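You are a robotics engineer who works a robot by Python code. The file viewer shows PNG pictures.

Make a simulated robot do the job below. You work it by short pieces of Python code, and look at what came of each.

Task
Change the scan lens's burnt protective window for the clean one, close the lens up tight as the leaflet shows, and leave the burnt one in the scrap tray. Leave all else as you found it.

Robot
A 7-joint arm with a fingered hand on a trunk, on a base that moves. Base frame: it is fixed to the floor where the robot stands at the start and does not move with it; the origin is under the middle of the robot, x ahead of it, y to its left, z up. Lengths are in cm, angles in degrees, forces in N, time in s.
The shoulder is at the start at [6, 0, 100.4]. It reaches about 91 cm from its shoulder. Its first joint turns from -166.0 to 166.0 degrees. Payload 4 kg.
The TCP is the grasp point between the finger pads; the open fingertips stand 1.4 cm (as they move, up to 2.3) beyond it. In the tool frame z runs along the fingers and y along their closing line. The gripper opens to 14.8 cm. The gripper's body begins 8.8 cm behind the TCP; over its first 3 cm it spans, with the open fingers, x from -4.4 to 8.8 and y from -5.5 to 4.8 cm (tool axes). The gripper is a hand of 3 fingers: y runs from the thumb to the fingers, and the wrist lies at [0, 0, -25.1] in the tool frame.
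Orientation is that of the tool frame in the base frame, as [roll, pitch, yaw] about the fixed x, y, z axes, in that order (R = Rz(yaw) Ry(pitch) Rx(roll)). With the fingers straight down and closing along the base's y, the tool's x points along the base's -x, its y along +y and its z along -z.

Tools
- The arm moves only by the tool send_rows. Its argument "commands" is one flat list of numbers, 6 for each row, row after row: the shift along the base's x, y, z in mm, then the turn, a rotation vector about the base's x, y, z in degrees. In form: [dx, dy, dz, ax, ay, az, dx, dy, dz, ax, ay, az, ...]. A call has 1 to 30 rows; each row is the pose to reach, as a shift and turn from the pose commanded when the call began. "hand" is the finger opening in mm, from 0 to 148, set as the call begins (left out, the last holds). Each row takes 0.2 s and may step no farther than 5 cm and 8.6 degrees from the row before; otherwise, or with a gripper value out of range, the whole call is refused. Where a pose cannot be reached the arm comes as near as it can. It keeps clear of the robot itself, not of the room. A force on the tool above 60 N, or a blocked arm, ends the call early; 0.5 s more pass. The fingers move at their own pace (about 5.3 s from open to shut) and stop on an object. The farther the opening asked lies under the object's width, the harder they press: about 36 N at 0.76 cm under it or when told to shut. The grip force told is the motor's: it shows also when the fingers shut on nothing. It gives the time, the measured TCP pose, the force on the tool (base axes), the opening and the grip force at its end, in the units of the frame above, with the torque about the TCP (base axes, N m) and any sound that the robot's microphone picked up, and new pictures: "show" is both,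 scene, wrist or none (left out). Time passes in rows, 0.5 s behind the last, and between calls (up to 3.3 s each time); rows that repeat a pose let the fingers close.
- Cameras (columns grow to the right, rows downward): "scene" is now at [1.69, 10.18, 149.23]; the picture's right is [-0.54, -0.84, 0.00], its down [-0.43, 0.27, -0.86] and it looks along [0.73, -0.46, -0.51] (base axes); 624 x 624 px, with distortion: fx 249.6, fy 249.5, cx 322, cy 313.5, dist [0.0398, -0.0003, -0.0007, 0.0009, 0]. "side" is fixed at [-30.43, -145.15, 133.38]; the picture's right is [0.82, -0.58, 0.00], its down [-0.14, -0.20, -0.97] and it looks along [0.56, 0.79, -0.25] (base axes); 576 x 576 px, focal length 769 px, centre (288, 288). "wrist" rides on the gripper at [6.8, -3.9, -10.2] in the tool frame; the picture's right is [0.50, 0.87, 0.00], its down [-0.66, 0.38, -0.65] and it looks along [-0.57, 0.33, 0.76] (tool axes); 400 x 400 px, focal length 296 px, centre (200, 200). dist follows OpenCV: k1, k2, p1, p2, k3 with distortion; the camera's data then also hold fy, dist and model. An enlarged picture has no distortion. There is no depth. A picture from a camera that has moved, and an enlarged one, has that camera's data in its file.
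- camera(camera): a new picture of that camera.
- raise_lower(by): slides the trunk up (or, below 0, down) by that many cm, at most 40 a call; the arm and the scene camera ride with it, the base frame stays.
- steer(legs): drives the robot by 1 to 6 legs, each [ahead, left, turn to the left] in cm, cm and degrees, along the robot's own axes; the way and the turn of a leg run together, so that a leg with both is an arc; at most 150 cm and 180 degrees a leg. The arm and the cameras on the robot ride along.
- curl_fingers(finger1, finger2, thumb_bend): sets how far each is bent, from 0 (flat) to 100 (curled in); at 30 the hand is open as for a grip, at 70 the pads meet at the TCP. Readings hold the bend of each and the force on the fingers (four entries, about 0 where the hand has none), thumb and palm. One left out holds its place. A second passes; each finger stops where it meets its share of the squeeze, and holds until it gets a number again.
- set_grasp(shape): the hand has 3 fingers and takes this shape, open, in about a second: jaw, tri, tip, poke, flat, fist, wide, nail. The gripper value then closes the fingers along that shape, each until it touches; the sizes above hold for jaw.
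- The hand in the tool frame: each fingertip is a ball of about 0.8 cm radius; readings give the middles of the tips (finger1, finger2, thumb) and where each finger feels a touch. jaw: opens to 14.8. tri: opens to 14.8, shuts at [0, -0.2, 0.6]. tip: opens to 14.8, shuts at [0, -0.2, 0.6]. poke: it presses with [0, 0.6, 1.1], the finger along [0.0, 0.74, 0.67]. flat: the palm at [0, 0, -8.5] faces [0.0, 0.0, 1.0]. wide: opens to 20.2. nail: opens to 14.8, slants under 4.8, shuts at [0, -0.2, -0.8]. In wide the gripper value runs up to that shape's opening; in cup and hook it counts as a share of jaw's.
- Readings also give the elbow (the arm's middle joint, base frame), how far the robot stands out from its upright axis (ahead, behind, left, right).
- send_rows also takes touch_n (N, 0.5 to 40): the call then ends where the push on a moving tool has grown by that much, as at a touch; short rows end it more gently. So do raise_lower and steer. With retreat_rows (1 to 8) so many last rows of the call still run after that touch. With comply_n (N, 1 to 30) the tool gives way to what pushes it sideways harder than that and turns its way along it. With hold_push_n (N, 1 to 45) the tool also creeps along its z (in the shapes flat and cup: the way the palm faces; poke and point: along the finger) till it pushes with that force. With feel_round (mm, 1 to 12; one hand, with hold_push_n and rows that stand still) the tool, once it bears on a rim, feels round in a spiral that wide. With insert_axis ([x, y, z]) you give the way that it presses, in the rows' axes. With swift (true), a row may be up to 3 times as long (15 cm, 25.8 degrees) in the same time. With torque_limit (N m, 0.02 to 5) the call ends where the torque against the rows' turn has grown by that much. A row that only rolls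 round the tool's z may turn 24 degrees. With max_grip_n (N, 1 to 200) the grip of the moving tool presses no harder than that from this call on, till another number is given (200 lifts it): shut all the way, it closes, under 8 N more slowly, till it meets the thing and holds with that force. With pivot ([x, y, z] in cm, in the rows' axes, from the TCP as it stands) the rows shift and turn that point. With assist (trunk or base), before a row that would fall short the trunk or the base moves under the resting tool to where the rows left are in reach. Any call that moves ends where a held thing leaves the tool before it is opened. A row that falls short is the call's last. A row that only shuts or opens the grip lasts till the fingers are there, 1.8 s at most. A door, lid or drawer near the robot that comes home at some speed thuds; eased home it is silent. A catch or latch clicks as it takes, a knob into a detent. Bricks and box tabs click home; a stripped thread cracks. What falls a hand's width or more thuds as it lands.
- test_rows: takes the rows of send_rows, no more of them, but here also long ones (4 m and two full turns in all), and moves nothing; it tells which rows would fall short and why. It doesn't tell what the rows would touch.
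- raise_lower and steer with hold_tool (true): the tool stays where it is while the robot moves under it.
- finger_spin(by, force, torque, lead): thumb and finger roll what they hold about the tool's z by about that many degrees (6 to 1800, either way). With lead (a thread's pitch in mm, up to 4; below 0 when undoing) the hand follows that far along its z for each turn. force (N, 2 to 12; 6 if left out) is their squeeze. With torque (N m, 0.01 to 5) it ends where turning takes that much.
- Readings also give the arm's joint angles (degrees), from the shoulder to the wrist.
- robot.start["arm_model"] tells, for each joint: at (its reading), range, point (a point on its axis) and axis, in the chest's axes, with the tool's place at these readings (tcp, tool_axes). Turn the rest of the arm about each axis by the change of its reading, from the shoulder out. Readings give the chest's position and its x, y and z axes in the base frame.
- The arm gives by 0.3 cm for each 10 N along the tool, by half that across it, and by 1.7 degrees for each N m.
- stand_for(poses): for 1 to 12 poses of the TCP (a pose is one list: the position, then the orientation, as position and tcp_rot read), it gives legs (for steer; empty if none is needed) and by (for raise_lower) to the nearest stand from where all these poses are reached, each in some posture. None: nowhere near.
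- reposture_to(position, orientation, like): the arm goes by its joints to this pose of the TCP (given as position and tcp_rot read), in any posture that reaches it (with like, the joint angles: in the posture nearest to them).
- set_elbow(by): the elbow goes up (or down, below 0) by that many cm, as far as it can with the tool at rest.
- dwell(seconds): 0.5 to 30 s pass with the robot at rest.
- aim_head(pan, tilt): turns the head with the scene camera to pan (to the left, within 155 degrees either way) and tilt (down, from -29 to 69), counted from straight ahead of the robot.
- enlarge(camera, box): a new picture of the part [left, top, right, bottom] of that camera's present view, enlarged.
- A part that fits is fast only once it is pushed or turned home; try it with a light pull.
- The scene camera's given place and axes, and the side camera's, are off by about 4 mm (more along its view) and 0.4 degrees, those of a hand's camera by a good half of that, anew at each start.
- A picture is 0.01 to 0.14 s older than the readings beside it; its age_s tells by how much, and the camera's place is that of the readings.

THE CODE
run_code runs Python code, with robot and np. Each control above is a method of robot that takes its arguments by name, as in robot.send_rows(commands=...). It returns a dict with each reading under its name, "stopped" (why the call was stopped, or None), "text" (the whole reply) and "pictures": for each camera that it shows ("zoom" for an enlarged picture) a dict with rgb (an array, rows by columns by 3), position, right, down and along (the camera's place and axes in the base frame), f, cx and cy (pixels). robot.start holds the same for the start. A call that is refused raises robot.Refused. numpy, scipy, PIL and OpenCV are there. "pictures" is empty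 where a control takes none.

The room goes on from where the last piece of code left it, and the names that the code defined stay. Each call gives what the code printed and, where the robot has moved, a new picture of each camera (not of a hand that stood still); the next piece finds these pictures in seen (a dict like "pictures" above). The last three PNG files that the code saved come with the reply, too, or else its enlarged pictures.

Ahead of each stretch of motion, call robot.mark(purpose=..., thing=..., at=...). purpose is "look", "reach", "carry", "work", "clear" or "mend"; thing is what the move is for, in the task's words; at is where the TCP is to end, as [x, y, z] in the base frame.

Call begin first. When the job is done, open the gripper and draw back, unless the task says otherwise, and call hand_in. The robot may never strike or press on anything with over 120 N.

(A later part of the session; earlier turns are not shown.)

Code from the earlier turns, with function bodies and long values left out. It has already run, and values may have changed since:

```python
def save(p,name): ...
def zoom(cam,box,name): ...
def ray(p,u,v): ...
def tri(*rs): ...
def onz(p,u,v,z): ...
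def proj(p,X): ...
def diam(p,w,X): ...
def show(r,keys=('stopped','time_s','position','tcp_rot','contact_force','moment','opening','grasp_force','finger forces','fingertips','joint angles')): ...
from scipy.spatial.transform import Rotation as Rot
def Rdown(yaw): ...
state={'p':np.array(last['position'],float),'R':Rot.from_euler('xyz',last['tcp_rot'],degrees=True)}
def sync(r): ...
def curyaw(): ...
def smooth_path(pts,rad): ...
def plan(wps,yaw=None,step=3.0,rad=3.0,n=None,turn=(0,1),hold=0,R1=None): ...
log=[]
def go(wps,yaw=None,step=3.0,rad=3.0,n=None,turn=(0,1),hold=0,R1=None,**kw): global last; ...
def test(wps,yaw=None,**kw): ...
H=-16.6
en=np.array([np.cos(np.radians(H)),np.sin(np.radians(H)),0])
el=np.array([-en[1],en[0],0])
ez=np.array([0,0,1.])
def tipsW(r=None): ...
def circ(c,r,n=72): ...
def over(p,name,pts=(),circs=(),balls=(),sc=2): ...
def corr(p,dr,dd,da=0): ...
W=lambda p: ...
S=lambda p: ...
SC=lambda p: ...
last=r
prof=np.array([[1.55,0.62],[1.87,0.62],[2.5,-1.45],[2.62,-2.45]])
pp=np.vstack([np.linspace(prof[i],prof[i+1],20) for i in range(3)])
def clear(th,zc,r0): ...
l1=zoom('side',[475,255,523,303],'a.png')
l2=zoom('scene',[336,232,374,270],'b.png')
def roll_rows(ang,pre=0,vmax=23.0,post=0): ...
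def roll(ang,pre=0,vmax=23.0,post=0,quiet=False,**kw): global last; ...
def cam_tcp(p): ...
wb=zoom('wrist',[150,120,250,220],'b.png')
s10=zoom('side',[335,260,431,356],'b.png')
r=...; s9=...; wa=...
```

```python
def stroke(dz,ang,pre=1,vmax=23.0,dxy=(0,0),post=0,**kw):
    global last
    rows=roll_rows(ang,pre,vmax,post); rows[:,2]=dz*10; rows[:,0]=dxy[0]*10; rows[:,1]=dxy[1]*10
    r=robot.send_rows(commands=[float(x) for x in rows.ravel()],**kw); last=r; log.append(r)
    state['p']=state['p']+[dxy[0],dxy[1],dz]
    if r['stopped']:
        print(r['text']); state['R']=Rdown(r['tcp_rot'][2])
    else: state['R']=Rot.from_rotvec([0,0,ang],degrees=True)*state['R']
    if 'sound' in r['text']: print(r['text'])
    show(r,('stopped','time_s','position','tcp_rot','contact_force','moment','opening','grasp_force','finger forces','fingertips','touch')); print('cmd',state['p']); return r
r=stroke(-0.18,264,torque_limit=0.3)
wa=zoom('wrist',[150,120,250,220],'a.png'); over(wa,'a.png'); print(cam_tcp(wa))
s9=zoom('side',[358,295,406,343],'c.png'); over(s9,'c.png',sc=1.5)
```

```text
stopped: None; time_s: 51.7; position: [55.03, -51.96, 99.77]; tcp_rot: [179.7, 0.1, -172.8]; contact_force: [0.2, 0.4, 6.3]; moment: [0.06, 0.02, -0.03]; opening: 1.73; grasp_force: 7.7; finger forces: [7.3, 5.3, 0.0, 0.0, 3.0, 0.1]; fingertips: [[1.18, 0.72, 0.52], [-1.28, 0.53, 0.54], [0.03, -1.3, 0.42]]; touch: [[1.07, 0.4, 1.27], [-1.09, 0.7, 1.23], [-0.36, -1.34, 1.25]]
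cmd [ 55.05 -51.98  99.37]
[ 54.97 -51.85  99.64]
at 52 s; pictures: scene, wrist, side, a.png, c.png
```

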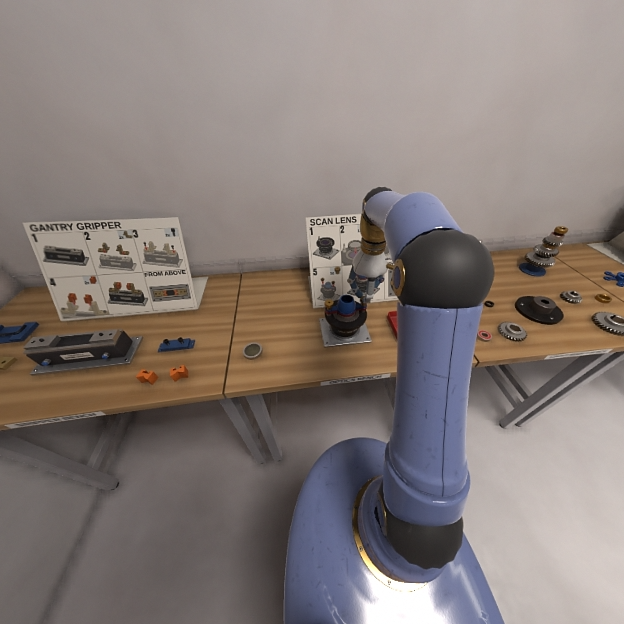

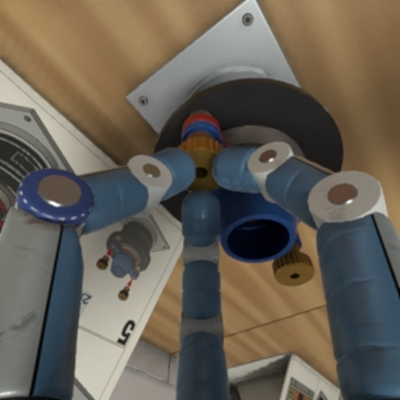

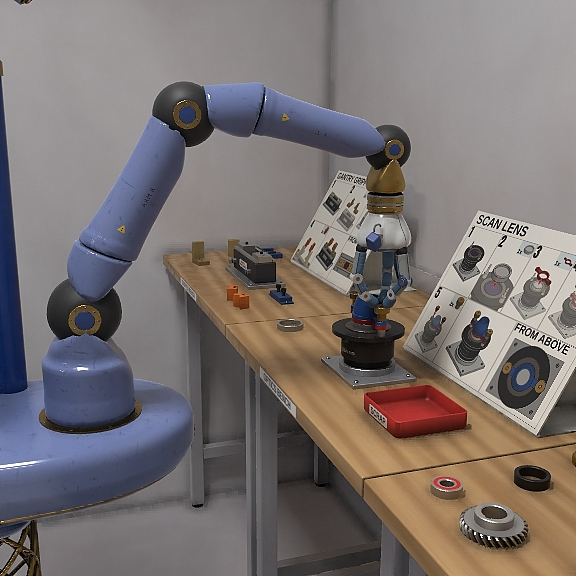

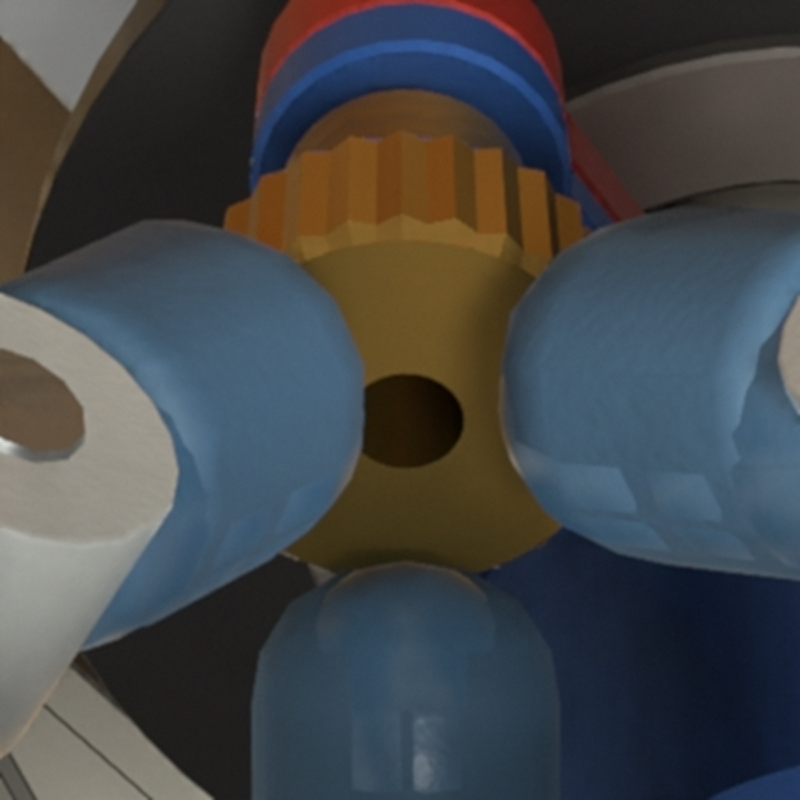

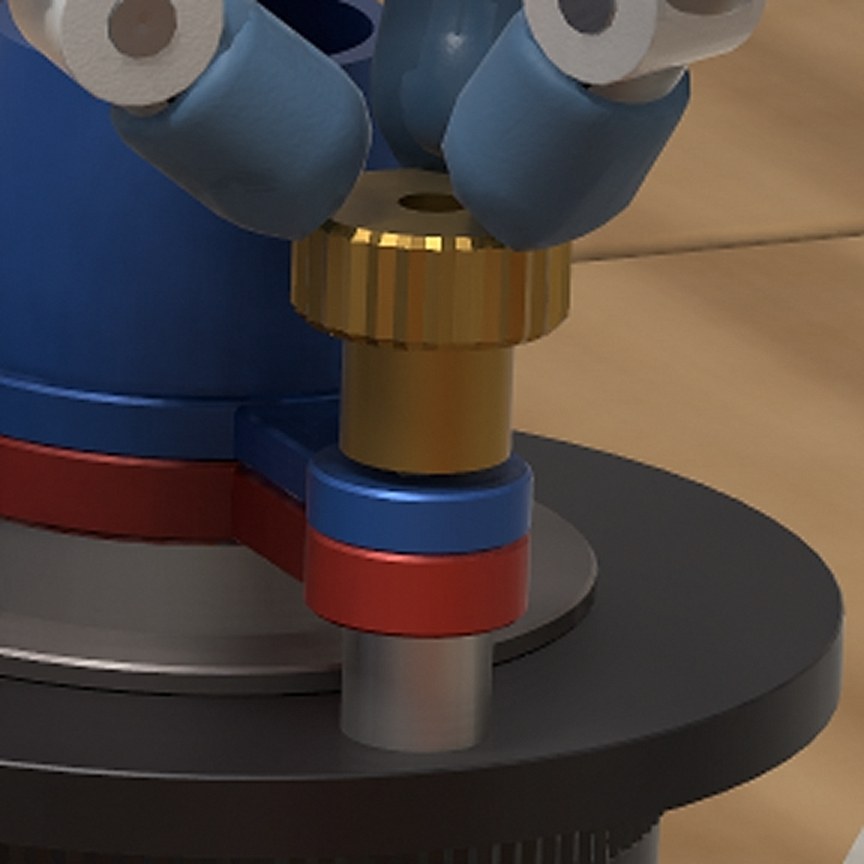

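```python
def goldmask(rgb):
    a=np.asarray(rgb).astype(float); return (a[...,0]-a[...,2])/(a.sum(-1)+20)
def shank_bottom(p,cols,rows):
    g=goldmask(p['rgb'])[rows[0]:rows[1],cols[0]:cols[1]].mean(1)
    g=np.convolve(g,[1/3]*3,'same'); thr=g[3:10].mean()*0.5
    i=np.argmax(g[3:]<thr)+3
    return rows[0]+i-1+(g[i-1]-thr)/(g[i-1]-g[i])
y0=shank_bottom(s9,(275,295),(255,335)); print(y0)
ys=[y0]
def back(ang,lift,hand,dz=0,dxy=(0,0),**kw):
    global last
    rows=roll_rows(ang,pre=2,post=1); rows[1:-1,2]=lift*10; rows[-1,2]=dz*10; rows[1:,0]=dxy[0]*10; rows[1:,1]=dxy[1]*10
    r=robot.send_rows(commands=[float(x) for x in rows.ravel()],hand=hand,**kw); last=r; log.append(r)
    if r['stopped']: print(r['text']); sync(r); raise Exception('stopped')
    state['p']=state['p']+[dxy[0],dxy[1],dz]; state['R']=Rot.from_rotvec([0,0,ang],degrees=True)*state['R']
    if 'sound' in r['text']: print(r['text'])
    show(r,('time_s','position','tcp_rot','contact_force','opening','finger forces')); return r
back(-300,0.35,28,dz=0.03)
r=stroke(0,300,hand=18,max_grip_n=5,torque_limit=0.3)
wa=zoom('wrist',[150,120,250,220],'a.png'); over(wa,'a.png'); print(cam_tcp(wa))
s9=zoom('side',[358,295,406,343],'c.png'); over(s9,'c.png',sc=1.5)
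ys.append(shank_bottom(s9,(275,295),(255,335))); print(ys,-np.diff(ys)/68.6)
```

```text
315.2857882974062
time_s: 56.7; position: [55.09, -51.99, 99.42]; tcp_rot: [-179.8, 0.1, -112.6]; contact_force: [-0.4, 0.2, 0.1]; opening: 2.79; finger forces: [0.1, 0.1, 0.0, 0.1, 0.1, 0.0]
stopped: None; time_s: 60.6; position: [55.17, -52.0, 99.72]; tcp_rot: [180.0, 0.1, -172.3]; contact_force: [1.4, 0.9, 4.1]; moment: [0.01, -0.02, -0.03]; opening: 2.0; grasp_force: 5.2; finger forces: [3.5, 3.6, 0.0, 0.0, 2.4, 0.1]; fingertips: [[1.22, 0.78, 0.34], [-1.42, 0.6, 0.44], [-0.01, -1.33, 0.36]]; touch: [[1.12, 0.61, 1.21], [-1.08, 0.65, 1.25], [-0.01, -1.28, 1.24]]
cmd [ 55.05 -51.98  99.4 ]
[ 55.01 -51.88  99.66]
[np.float64(315.2857882974062), np.float64(309.8758208350726)] [0.08]
at 61 s; pictures: scene, wrist, side, a.png, c.png
```

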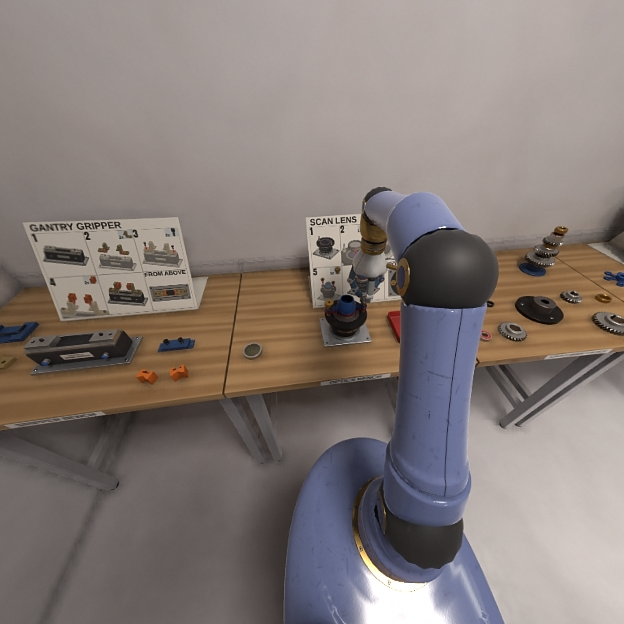

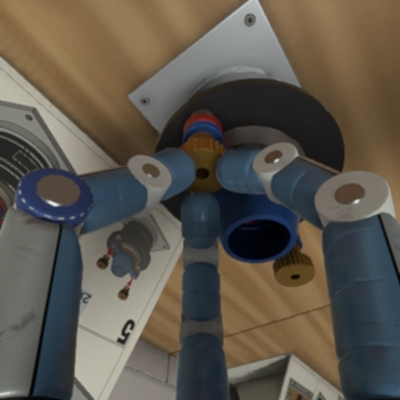

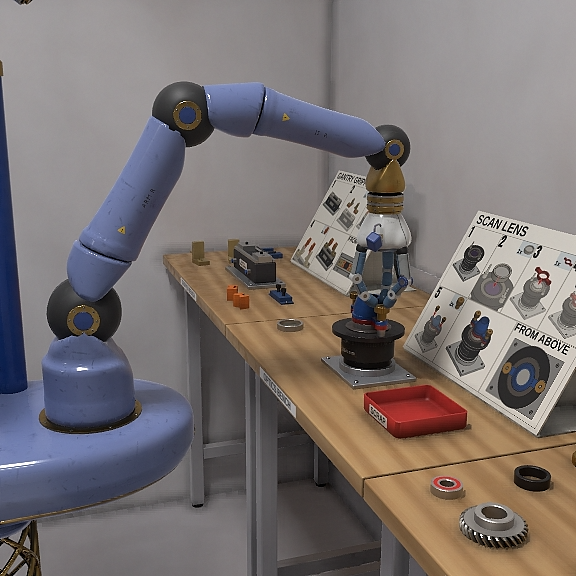

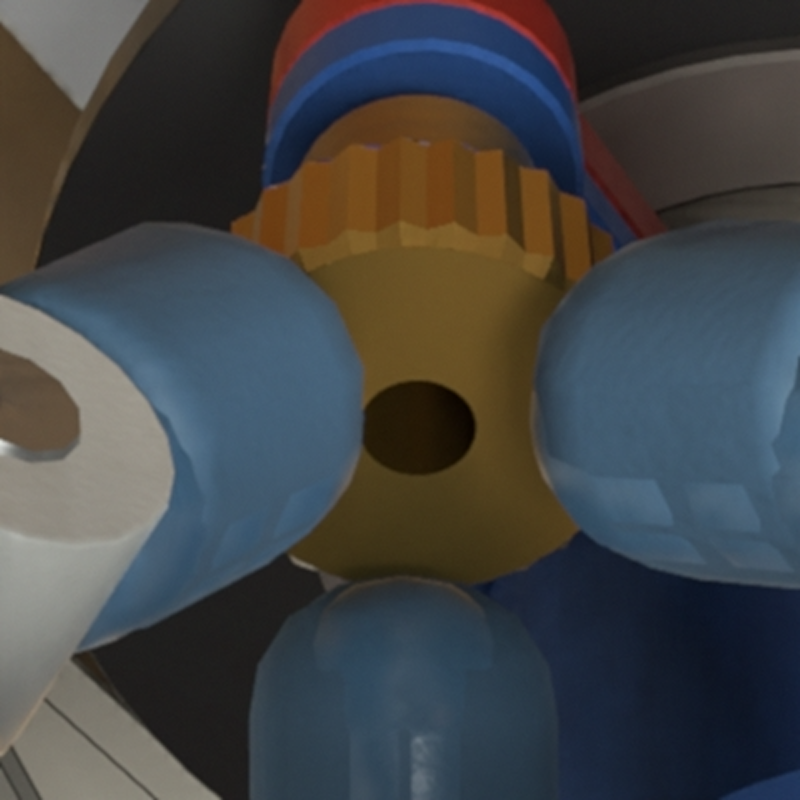

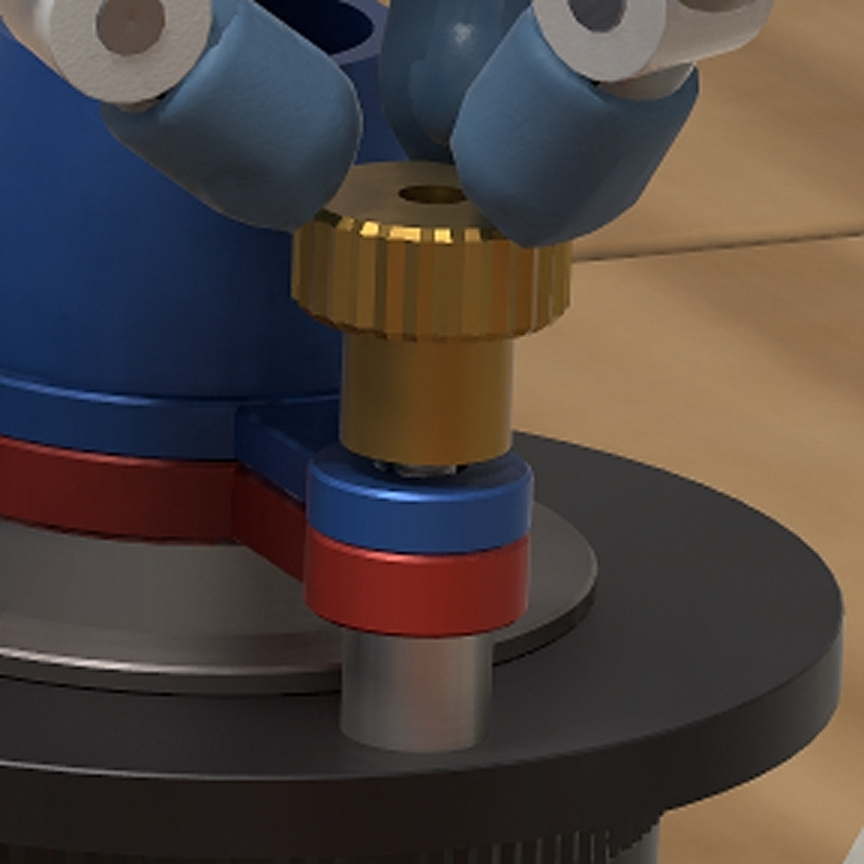

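```python
np.set_printoptions(precision=3,suppress=True)
for k,(op,cl) in enumerate([(29,21),(29,22),(30,23)]):
    back(-300,0.35,op)
    r=stroke(0,300,hand=cl,max_grip_n=5,torque_limit=0.3)
    s9=zoom('side',[358,295,406,343],'c.png'); over(s9,'c.png',sc=1.5)
    ys.append(shank_bottom(s9,(275,295),(245,335))); d=(ys[-2]-ys[-1])/68.6; print('rise',d)
    if d<0.065 or r['stopped']: break
wa=zoom('wrist',[150,120,250,220],'a.png'); over(wa,'a.png'); print(cam_tcp(wa))
```

```text
time_s: 65.5; position: [55.08, -52.12, 99.54]; tcp_rot: [180.0, -0.1, -112.5]; contact_force: [1.6, -0.1, -0.7]; opening: 2.73; finger forces: [0.1, 0.1, 0.0, 0.0, 0.0, 0.0]
stopped: None; time_s: 69.5; position: [55.31, -51.95, 99.63]; tcp_rot: [179.7, 0.2, -172.2]; contact_force: [-0.3, 0.4, 4.0]; moment: [0.01, 0.03, -0.05]; opening: 1.98; grasp_force: 0.6; finger forces: [2.2, 1.3, 0.1, 0.0, 1.2, 0.1]; fingertips: [[1.37, 1.06, 0.51], [-1.46, 0.73, 0.6], [-0.1, -1.74, 0.47]]; touch: [[1.1, 0.78, 1.09], [-0.99, 0.65, 1.06], [-0.01, -1.34, 1.12]]
cmd [ 55.05 -51.98  99.4 ]
rise 0.0643766253823657
[ 55.081 -52.027  99.77 ]
at 70 s; pictures: scene, wrist, side, c.png, a.png
```

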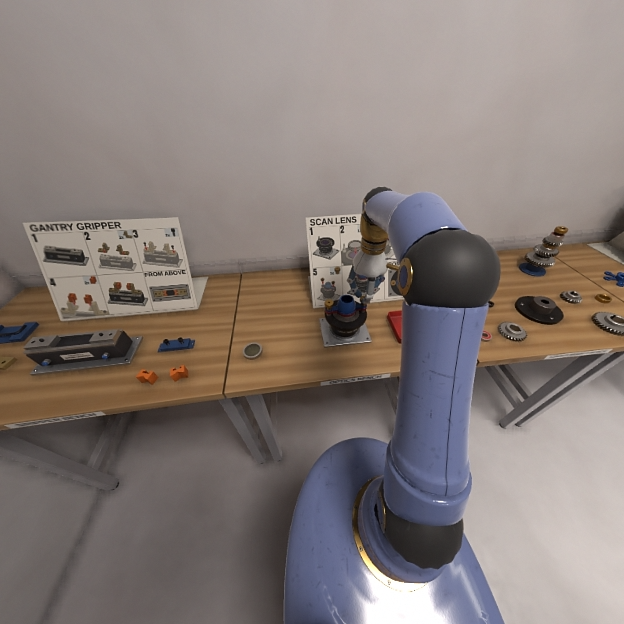

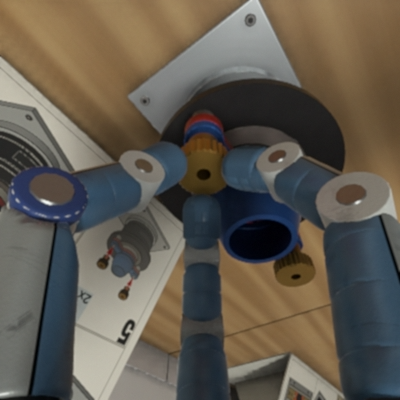

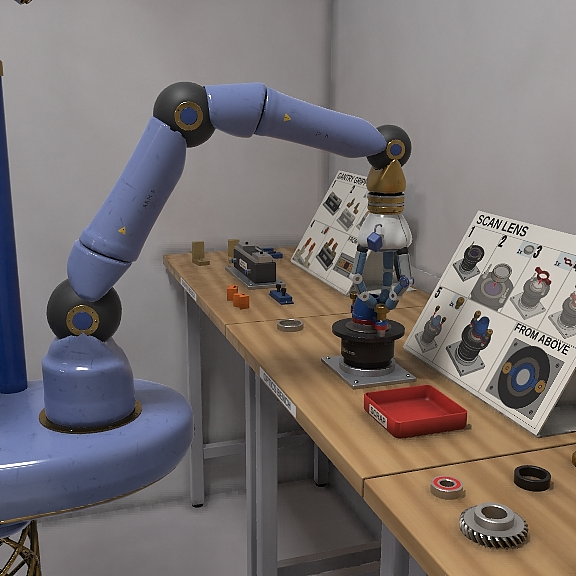

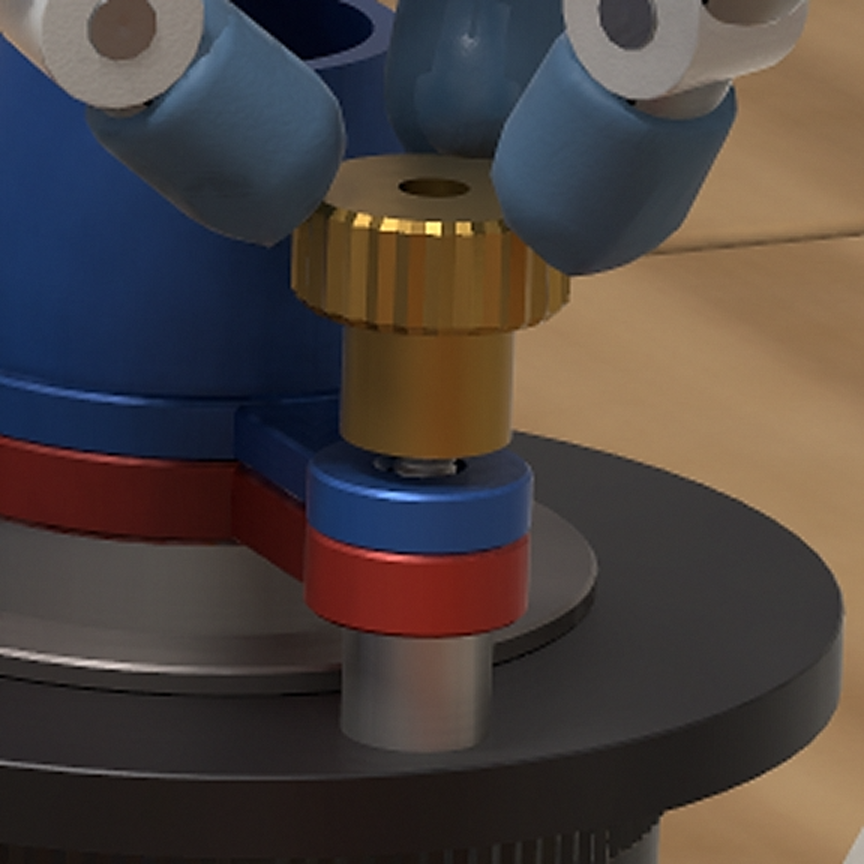

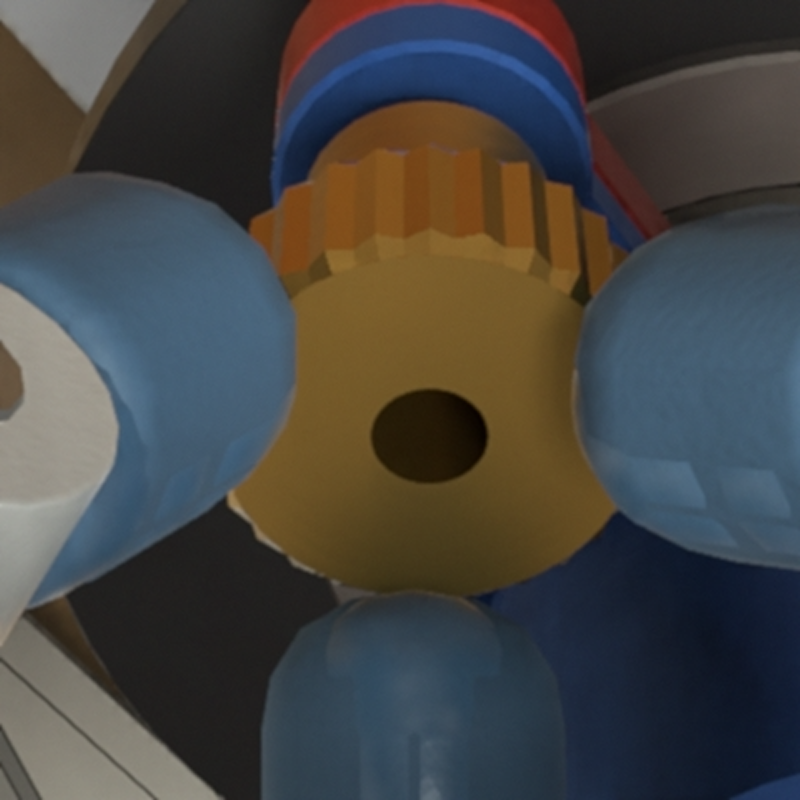

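```python
for k,(op,cl) in enumerate([(29,19),(30,20),(30,21),(31,21)]):
    back(-300,0.35,op)
    r=stroke(0,300,hand=cl,max_grip_n=5,torque_limit=0.3)
    s9=zoom('side',[358,295,406,343],'c.png'); over(s9,'c.png',sc=1.5)
    ys.append(shank_bottom(s9,(275,295),(245,335))); d=(ys[-2]-ys[-1])/68.6; print('rise',d)
    if d<0.055 or r['stopped']: break
wa=zoom('wrist',[150,120,250,220],'a.png'); over(wa,'a.png'); print(cam_tcp(wa))
```

```text
time_s: 74.2; position: [55.04, -51.97, 99.45]; tcp_rot: [180.0, -0.1, -112.7]; contact_force: [0.0, 0.6, -0.1]; opening: 2.91; finger forces: [0.0, 0.1, 0.0, 0.0, 0.0, 0.0]
stopped: None; time_s: 78.1; position: [55.05, -51.84, 99.87]; tcp_rot: [179.9, 0.3, -172.2]; contact_force: [0.6, 1.7, 7.5]; moment: [0.01, 0.02, -0.01]; opening: 2.18; grasp_force: 5.1; finger forces: [5.8, 4.2, 0.0, 0.0, 2.6, 0.0]; fingertips: [[1.16, 0.81, 0.47], [-1.35, 0.59, 0.4], [-0.02, -1.41, 0.32]]; touch: [[1.15, 0.53, 1.19], [-1.07, 0.7, 1.11], [0.0, -1.4, 1.15]]
cmd [ 55.05 -51.98  99.4 ]
rise 0.07219535350437972
time_s: 83.1; position: [55.13, -51.98, 99.43]; tcp_rot: [179.9, 0.1, -112.6]; contact_force: [-0.1, 0.0, -0.9]; opening: 2.89; finger forces: [0.1, 0.0, 0.1, 0.1, 0.0, 0.0]
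stopped: None; time_s: 87.1; position: [55.09, -51.98, 99.39]; tcp_rot: [180.0, -0.2, -172.4]; contact_force: [0.3, 0.3, 0.1]; moment: [-0.03, 0.03, 0.01]; opening: 2.32; grasp_force: 5.4; finger forces: [3.6, 4.2, 0.1, 0.0, 3.3, 0.0]; fingertips: [[1.67, 0.97, 0.44], [-1.5, 0.88, 0.46], [0.01, -1.82, 0.53]]; touch: [[1.09, 0.62, 0.86], [-1.17, 0.65, 0.79], [-0.05, -1.27, 0.8]]
cmd [ 55.05 -51.98  99.4 ]
rise 0.0031525682724797316
[ 55.191 -52.027  99.46 ]
at 87 s; pictures: scene, wrist, side, c.png, a.png
```

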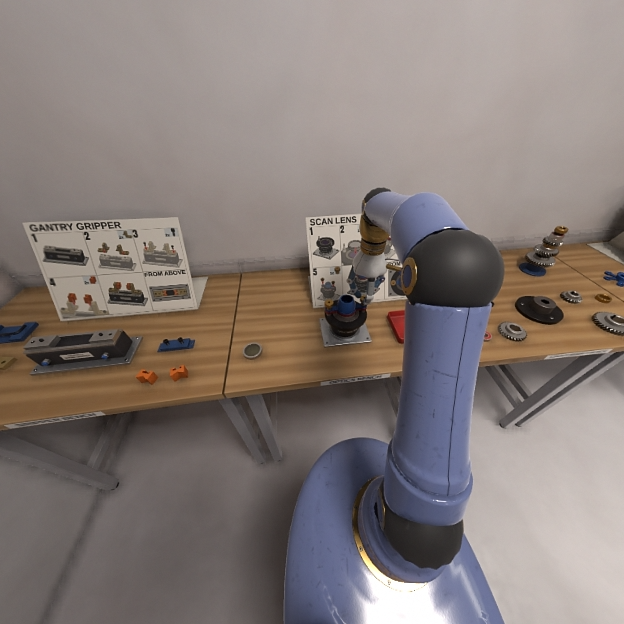

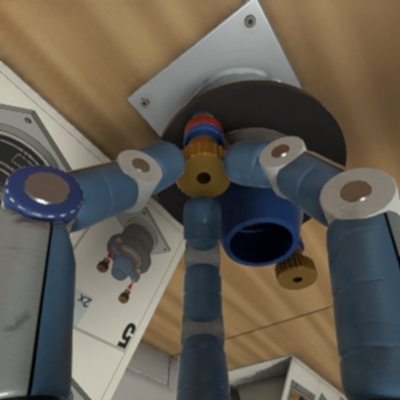

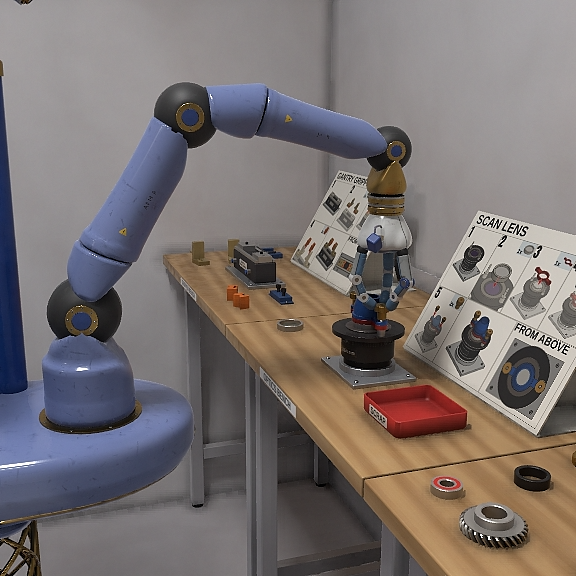

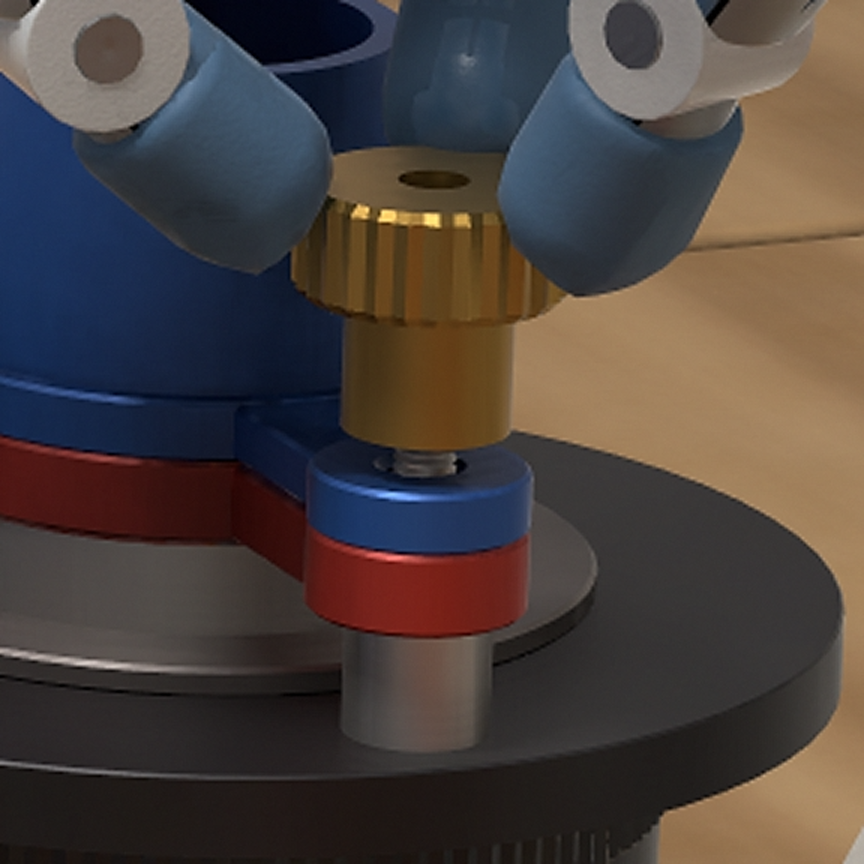

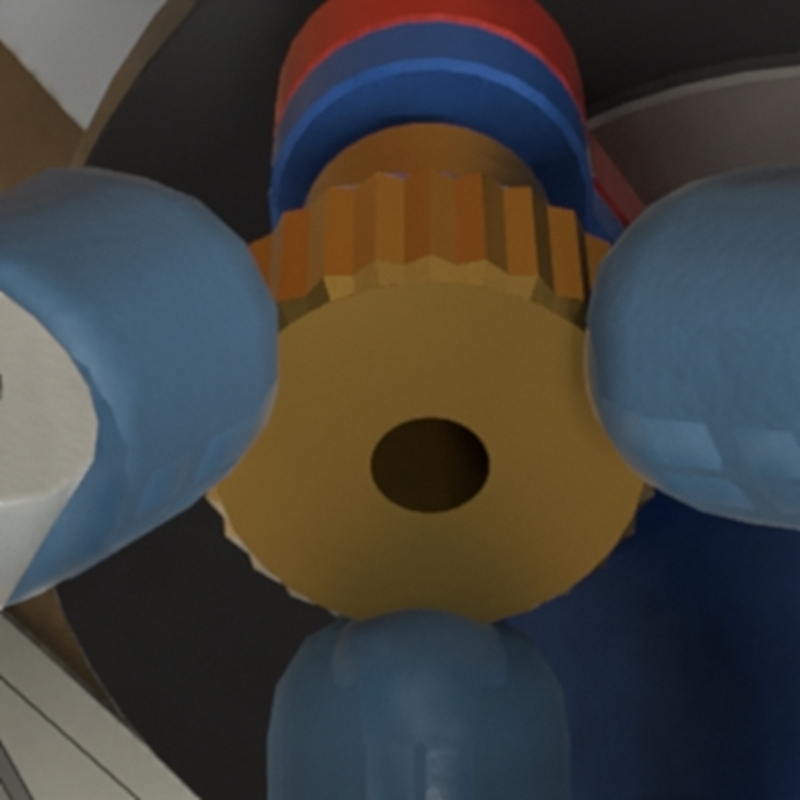

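```python
NR=np.array([55.05,-51.98,0.])
def at(p,z): return np.array([p[0],p[1],z],float)
def grip(hand,n=1,**kw):
    global last
    r=robot.send_rows(commands=[0.]*6*n,hand=hand,**kw); last=r; log.append(r)
    if r['stopped'] or 'sound' in r['text']: print(r['text'])
    show(r,('stopped','time_s','position','tcp_rot','contact_force','moment','opening','grasp_force','finger forces','fingertips','touch')); return r
robot.mark(purpose='reach',thing='right thumb nut of the scan lens',at=[55.05,-51.98,98.8])
rows=[[0]*6,[0,0,0,0,0,-8],[0,0,-2,0,0,-16],[0,0,-4.5,0,0,-22],[0,0,-6.5,0,0,-24]]
r=robot.send_rows(commands=[float(x) for x in np.ravel(rows)],hand=32); last=r; show(r)
state['p']=at(NR,98.75); state['R']=Rot.from_rotvec([0,0,-24],degrees=True)*state['R']
grip(15,max_grip_n=7)
wa=zoom('wrist',[150,120,250,220],'a.png'); over(wa,'a.png'); print(cam_tcp(wa)); wR0=wa
robot.mark(purpose='carry',thing='right thumb nut of the scan lens',at=[55.05,-51.98,100.3])
r=go([at(NR,100.3)],n=5,touch_n=4)
wb=zoom('wrist',[150,120,250,220],'b.png'); over(wb,'b.png'); print(cam_tcp(wb))
s9=zoom('side',[350,280,414,344],'c.png'); over(s9,'c.png',sc=1.5)
```

```text
stopped: None; time_s: 89.1; position: [55.11, -52.06, 98.78]; tcp_rot: [179.8, -0.1, 163.5]; contact_force: [0.8, -0.7, -0.2]; moment: [-0.04, 0.02, -0.01]; opening: 3.28; grasp_force: 0.1; finger forces: [0.2, 0.0, 0.0, 0.0, 0.1, 0.1]; fingertips: [[2.07, 1.26, 0.59], [-2.11, 1.26, 0.59], [0.03, -2.36, 0.5]]; joint angles: [7.2, 22.9, 1.0, 84.4, -0.3, 72.8, -96.0]
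stopped: None; time_s: 90.8; position: [55.11, -52.1, 98.82]; tcp_rot: [179.8, -0.1, 163.6]; contact_force: [0.7, 1.4, 0.7]; moment: [0.07, -0.01, -0.03]; opening: 2.45; grasp_force: 6.7; finger forces: [5.6, 5.9, 0.0, 0.0, 4.6, 0.0]; fingertips: [[1.58, 0.85, 0.47], [-1.6, 0.86, 0.52], [-0.02, -1.99, 0.5]]; touch: [[1.06, 0.67, 0.49], [-1.08, 0.69, 0.49], [-0.05, -1.39, 0.51]]
[ 55.031 -52.035  98.82 ]
stopped: None; time_s: 92.2; position: [55.05, -52.04, 100.53]; tcp_rot: [179.8, 0.0, 163.6]; contact_force: [0.0, 0.3, 0.0]; moment: [-0.02, -0.02, 0.05]; opening: 2.45; grasp_force: 6.8; finger forces: [5.4, 5.7, 0.1, 0.1, 5.1, 0.0]; fingertips: [[1.58, 0.85, 0.47], [-1.6, 0.86, 0.52], [-0.02, -1.99, 0.5]]; joint angles: [7.3, 22.5, 1.1, 81.9, -0.3, 75.6, -96.1]
cmd [ 55.05 -51.98 100.3 ]
[ 55.131 -52.215 100.55 ]
at 92 s; pictures: scene, wrist, side, a.png, b.png, c.png
```

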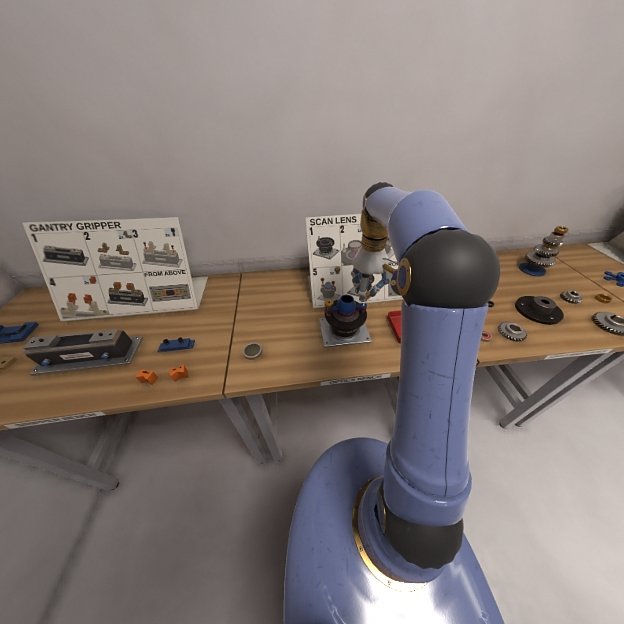

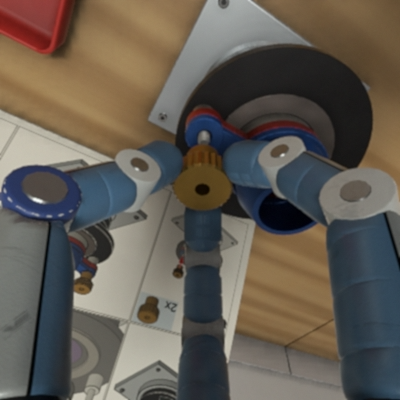

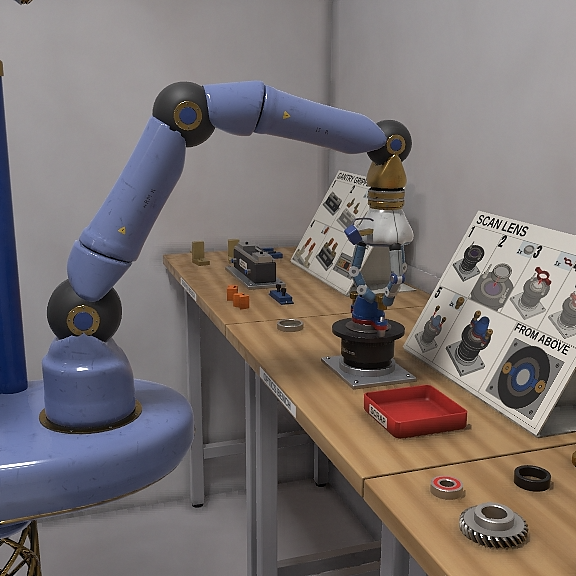

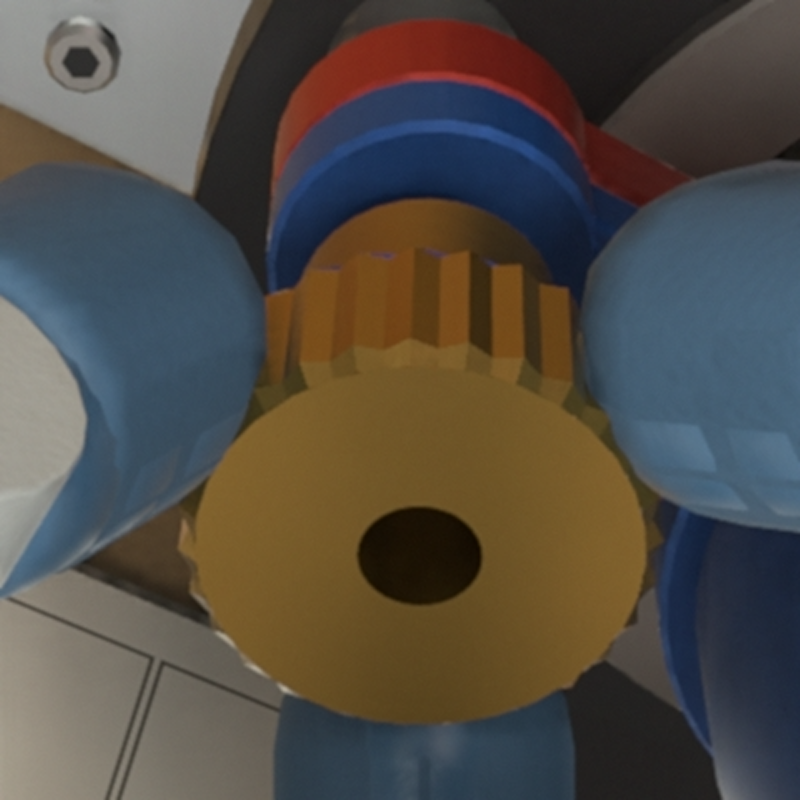

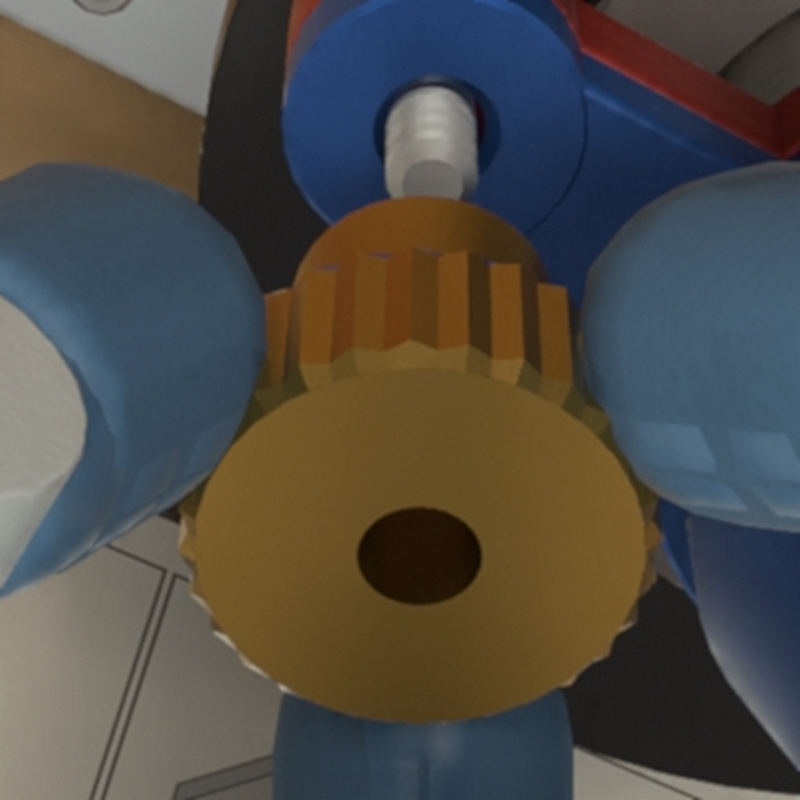

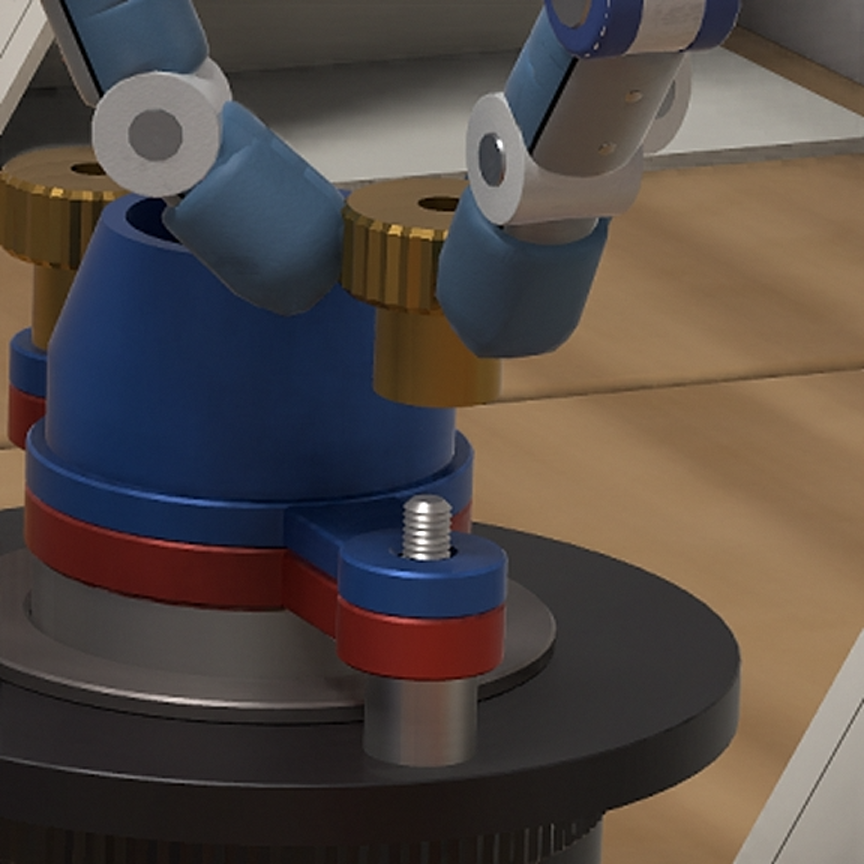

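```python
wR1,sR1=wb,s9
C=NR+5.2*el
def L(n,l,z): return C+n*en+l*el+z*ez
PR=L(-11.5,-8,0)
robot.mark(purpose='carry',thing='right thumb nut of the scan lens',at=list(at(PR,87.5)))
r=go([at(PR,101),at(PR,88.6)],step=3.0,rad=4)
s9=zoom('side',[305,345,401,441],'c.png'); over(s9,'c.png',sc=1.5)
r=go([at(PR,87.0)],n=10,touch_n=2.5)
wb=zoom('wrist',[150,120,250,220],'b.png'); over(wb,'b.png'); print(cam_tcp(wb))
s9=zoom('side',[305,345,401,441],'a.png'); over(s9,'a.png',sc=1.5)
```

```text
stopped: None; time_s: 95.0; position: [43.16, -51.57, 88.8]; tcp_rot: [179.8, -0.1, 163.6]; contact_force: [-0.4, 0.8, -0.1]; moment: [0.01, -0.02, 0.01]; opening: 2.4; grasp_force: 7.6; finger forces: [4.9, 5.0, 0.0, 0.0, 5.1, 0.0]; fingertips: [[1.46, 0.85, 0.46], [-1.66, 0.91, 0.57], [-0.02, -1.99, 0.5]]; joint angles: [12.2, 12.5, -0.8, 118.8, 0.4, 48.7, -103.1]
cmd [ 43.229 -51.378  88.6  ]
time_s: 97.5
position: [43.27, -51.41, 87.28]
tcp_rot: [179.8, -0.1, 163.6]
contact_force: [-0.1, -0.6, -1.1]
moment: [0.04, 0.0, 0.02]
opening: 2.38
grasp_force: 7.1
shape: tip
bend: [65.0, 65.0, 63.0]
finger forces: [5.2, 5.4, 0.0, 0.1, 5.4, 0.1]
fingertips: [[1.69, 0.93, 0.51], [-1.56, 0.91, 0.63], [-0.02, -1.99, 0.5]]
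touch: [[1.11, 0.54, 0.48], [-1.07, 0.75, 0.53], [-0.13, -1.33, 0.41]]
joint angles: [12.1, 13.9, -0.7, 119.8, 0.4, 46.4, -102.9]
elbow: [20.49, -38.8, 132.2]
joints allow a turn about the tool's z of: [330.0, -80.0]
trunk travel left (down, up): [-43.9, 15.1]
robot x, y, heading: [4.72, -31.46, -16.5]
stands out: [48.3, 34.5, 32.8, 30.9]
chest position: [4.68, -31.55, 100.33]
chest axes: [[0.9594, -0.2821, 0.0], [0.2821, 0.9594, 0.0], [0.0, 0.0, 1.0]]
head pan, tilt: [-8.1, 44.9]
stopped in row 10: the force on the tool changed by as much as was asked; the commanded pose now lies on the row's line, as far along as the tool gotstopped: stopped in row 10: the force on the tool changed by as much as was asked; the commanded pose now lies on the row's line, as far along as the tool got; time_s: 97.5; position: [43.27, -51.41, 87.28]; tcp_rot: [179.8, -0.1, 163.6]; contact_force: [-0.1, -0.6, -1.1]; moment: [0.04, 0.0, 0.02]; opening: 2.38; grasp_force: 7.1; finger forces: [5.2, 5.4, 0.0, 0.1, 5.4, 0.1]; fingertips: [[1.69, 0.93, 0.51], [-1.56, 0.91, 0.63], [-0.02, -1.99, 0.5]]; joint angles: [12.1, 13.9, -0.7, 119.8, 0.4, 46.4, -102.9]
cmd [ 43.27 -51.41  87.28]
[ 43.127 -51.409  87.362]
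at 98 s; pictures: scene, wrist, side, c.png, b.png, a.png
```

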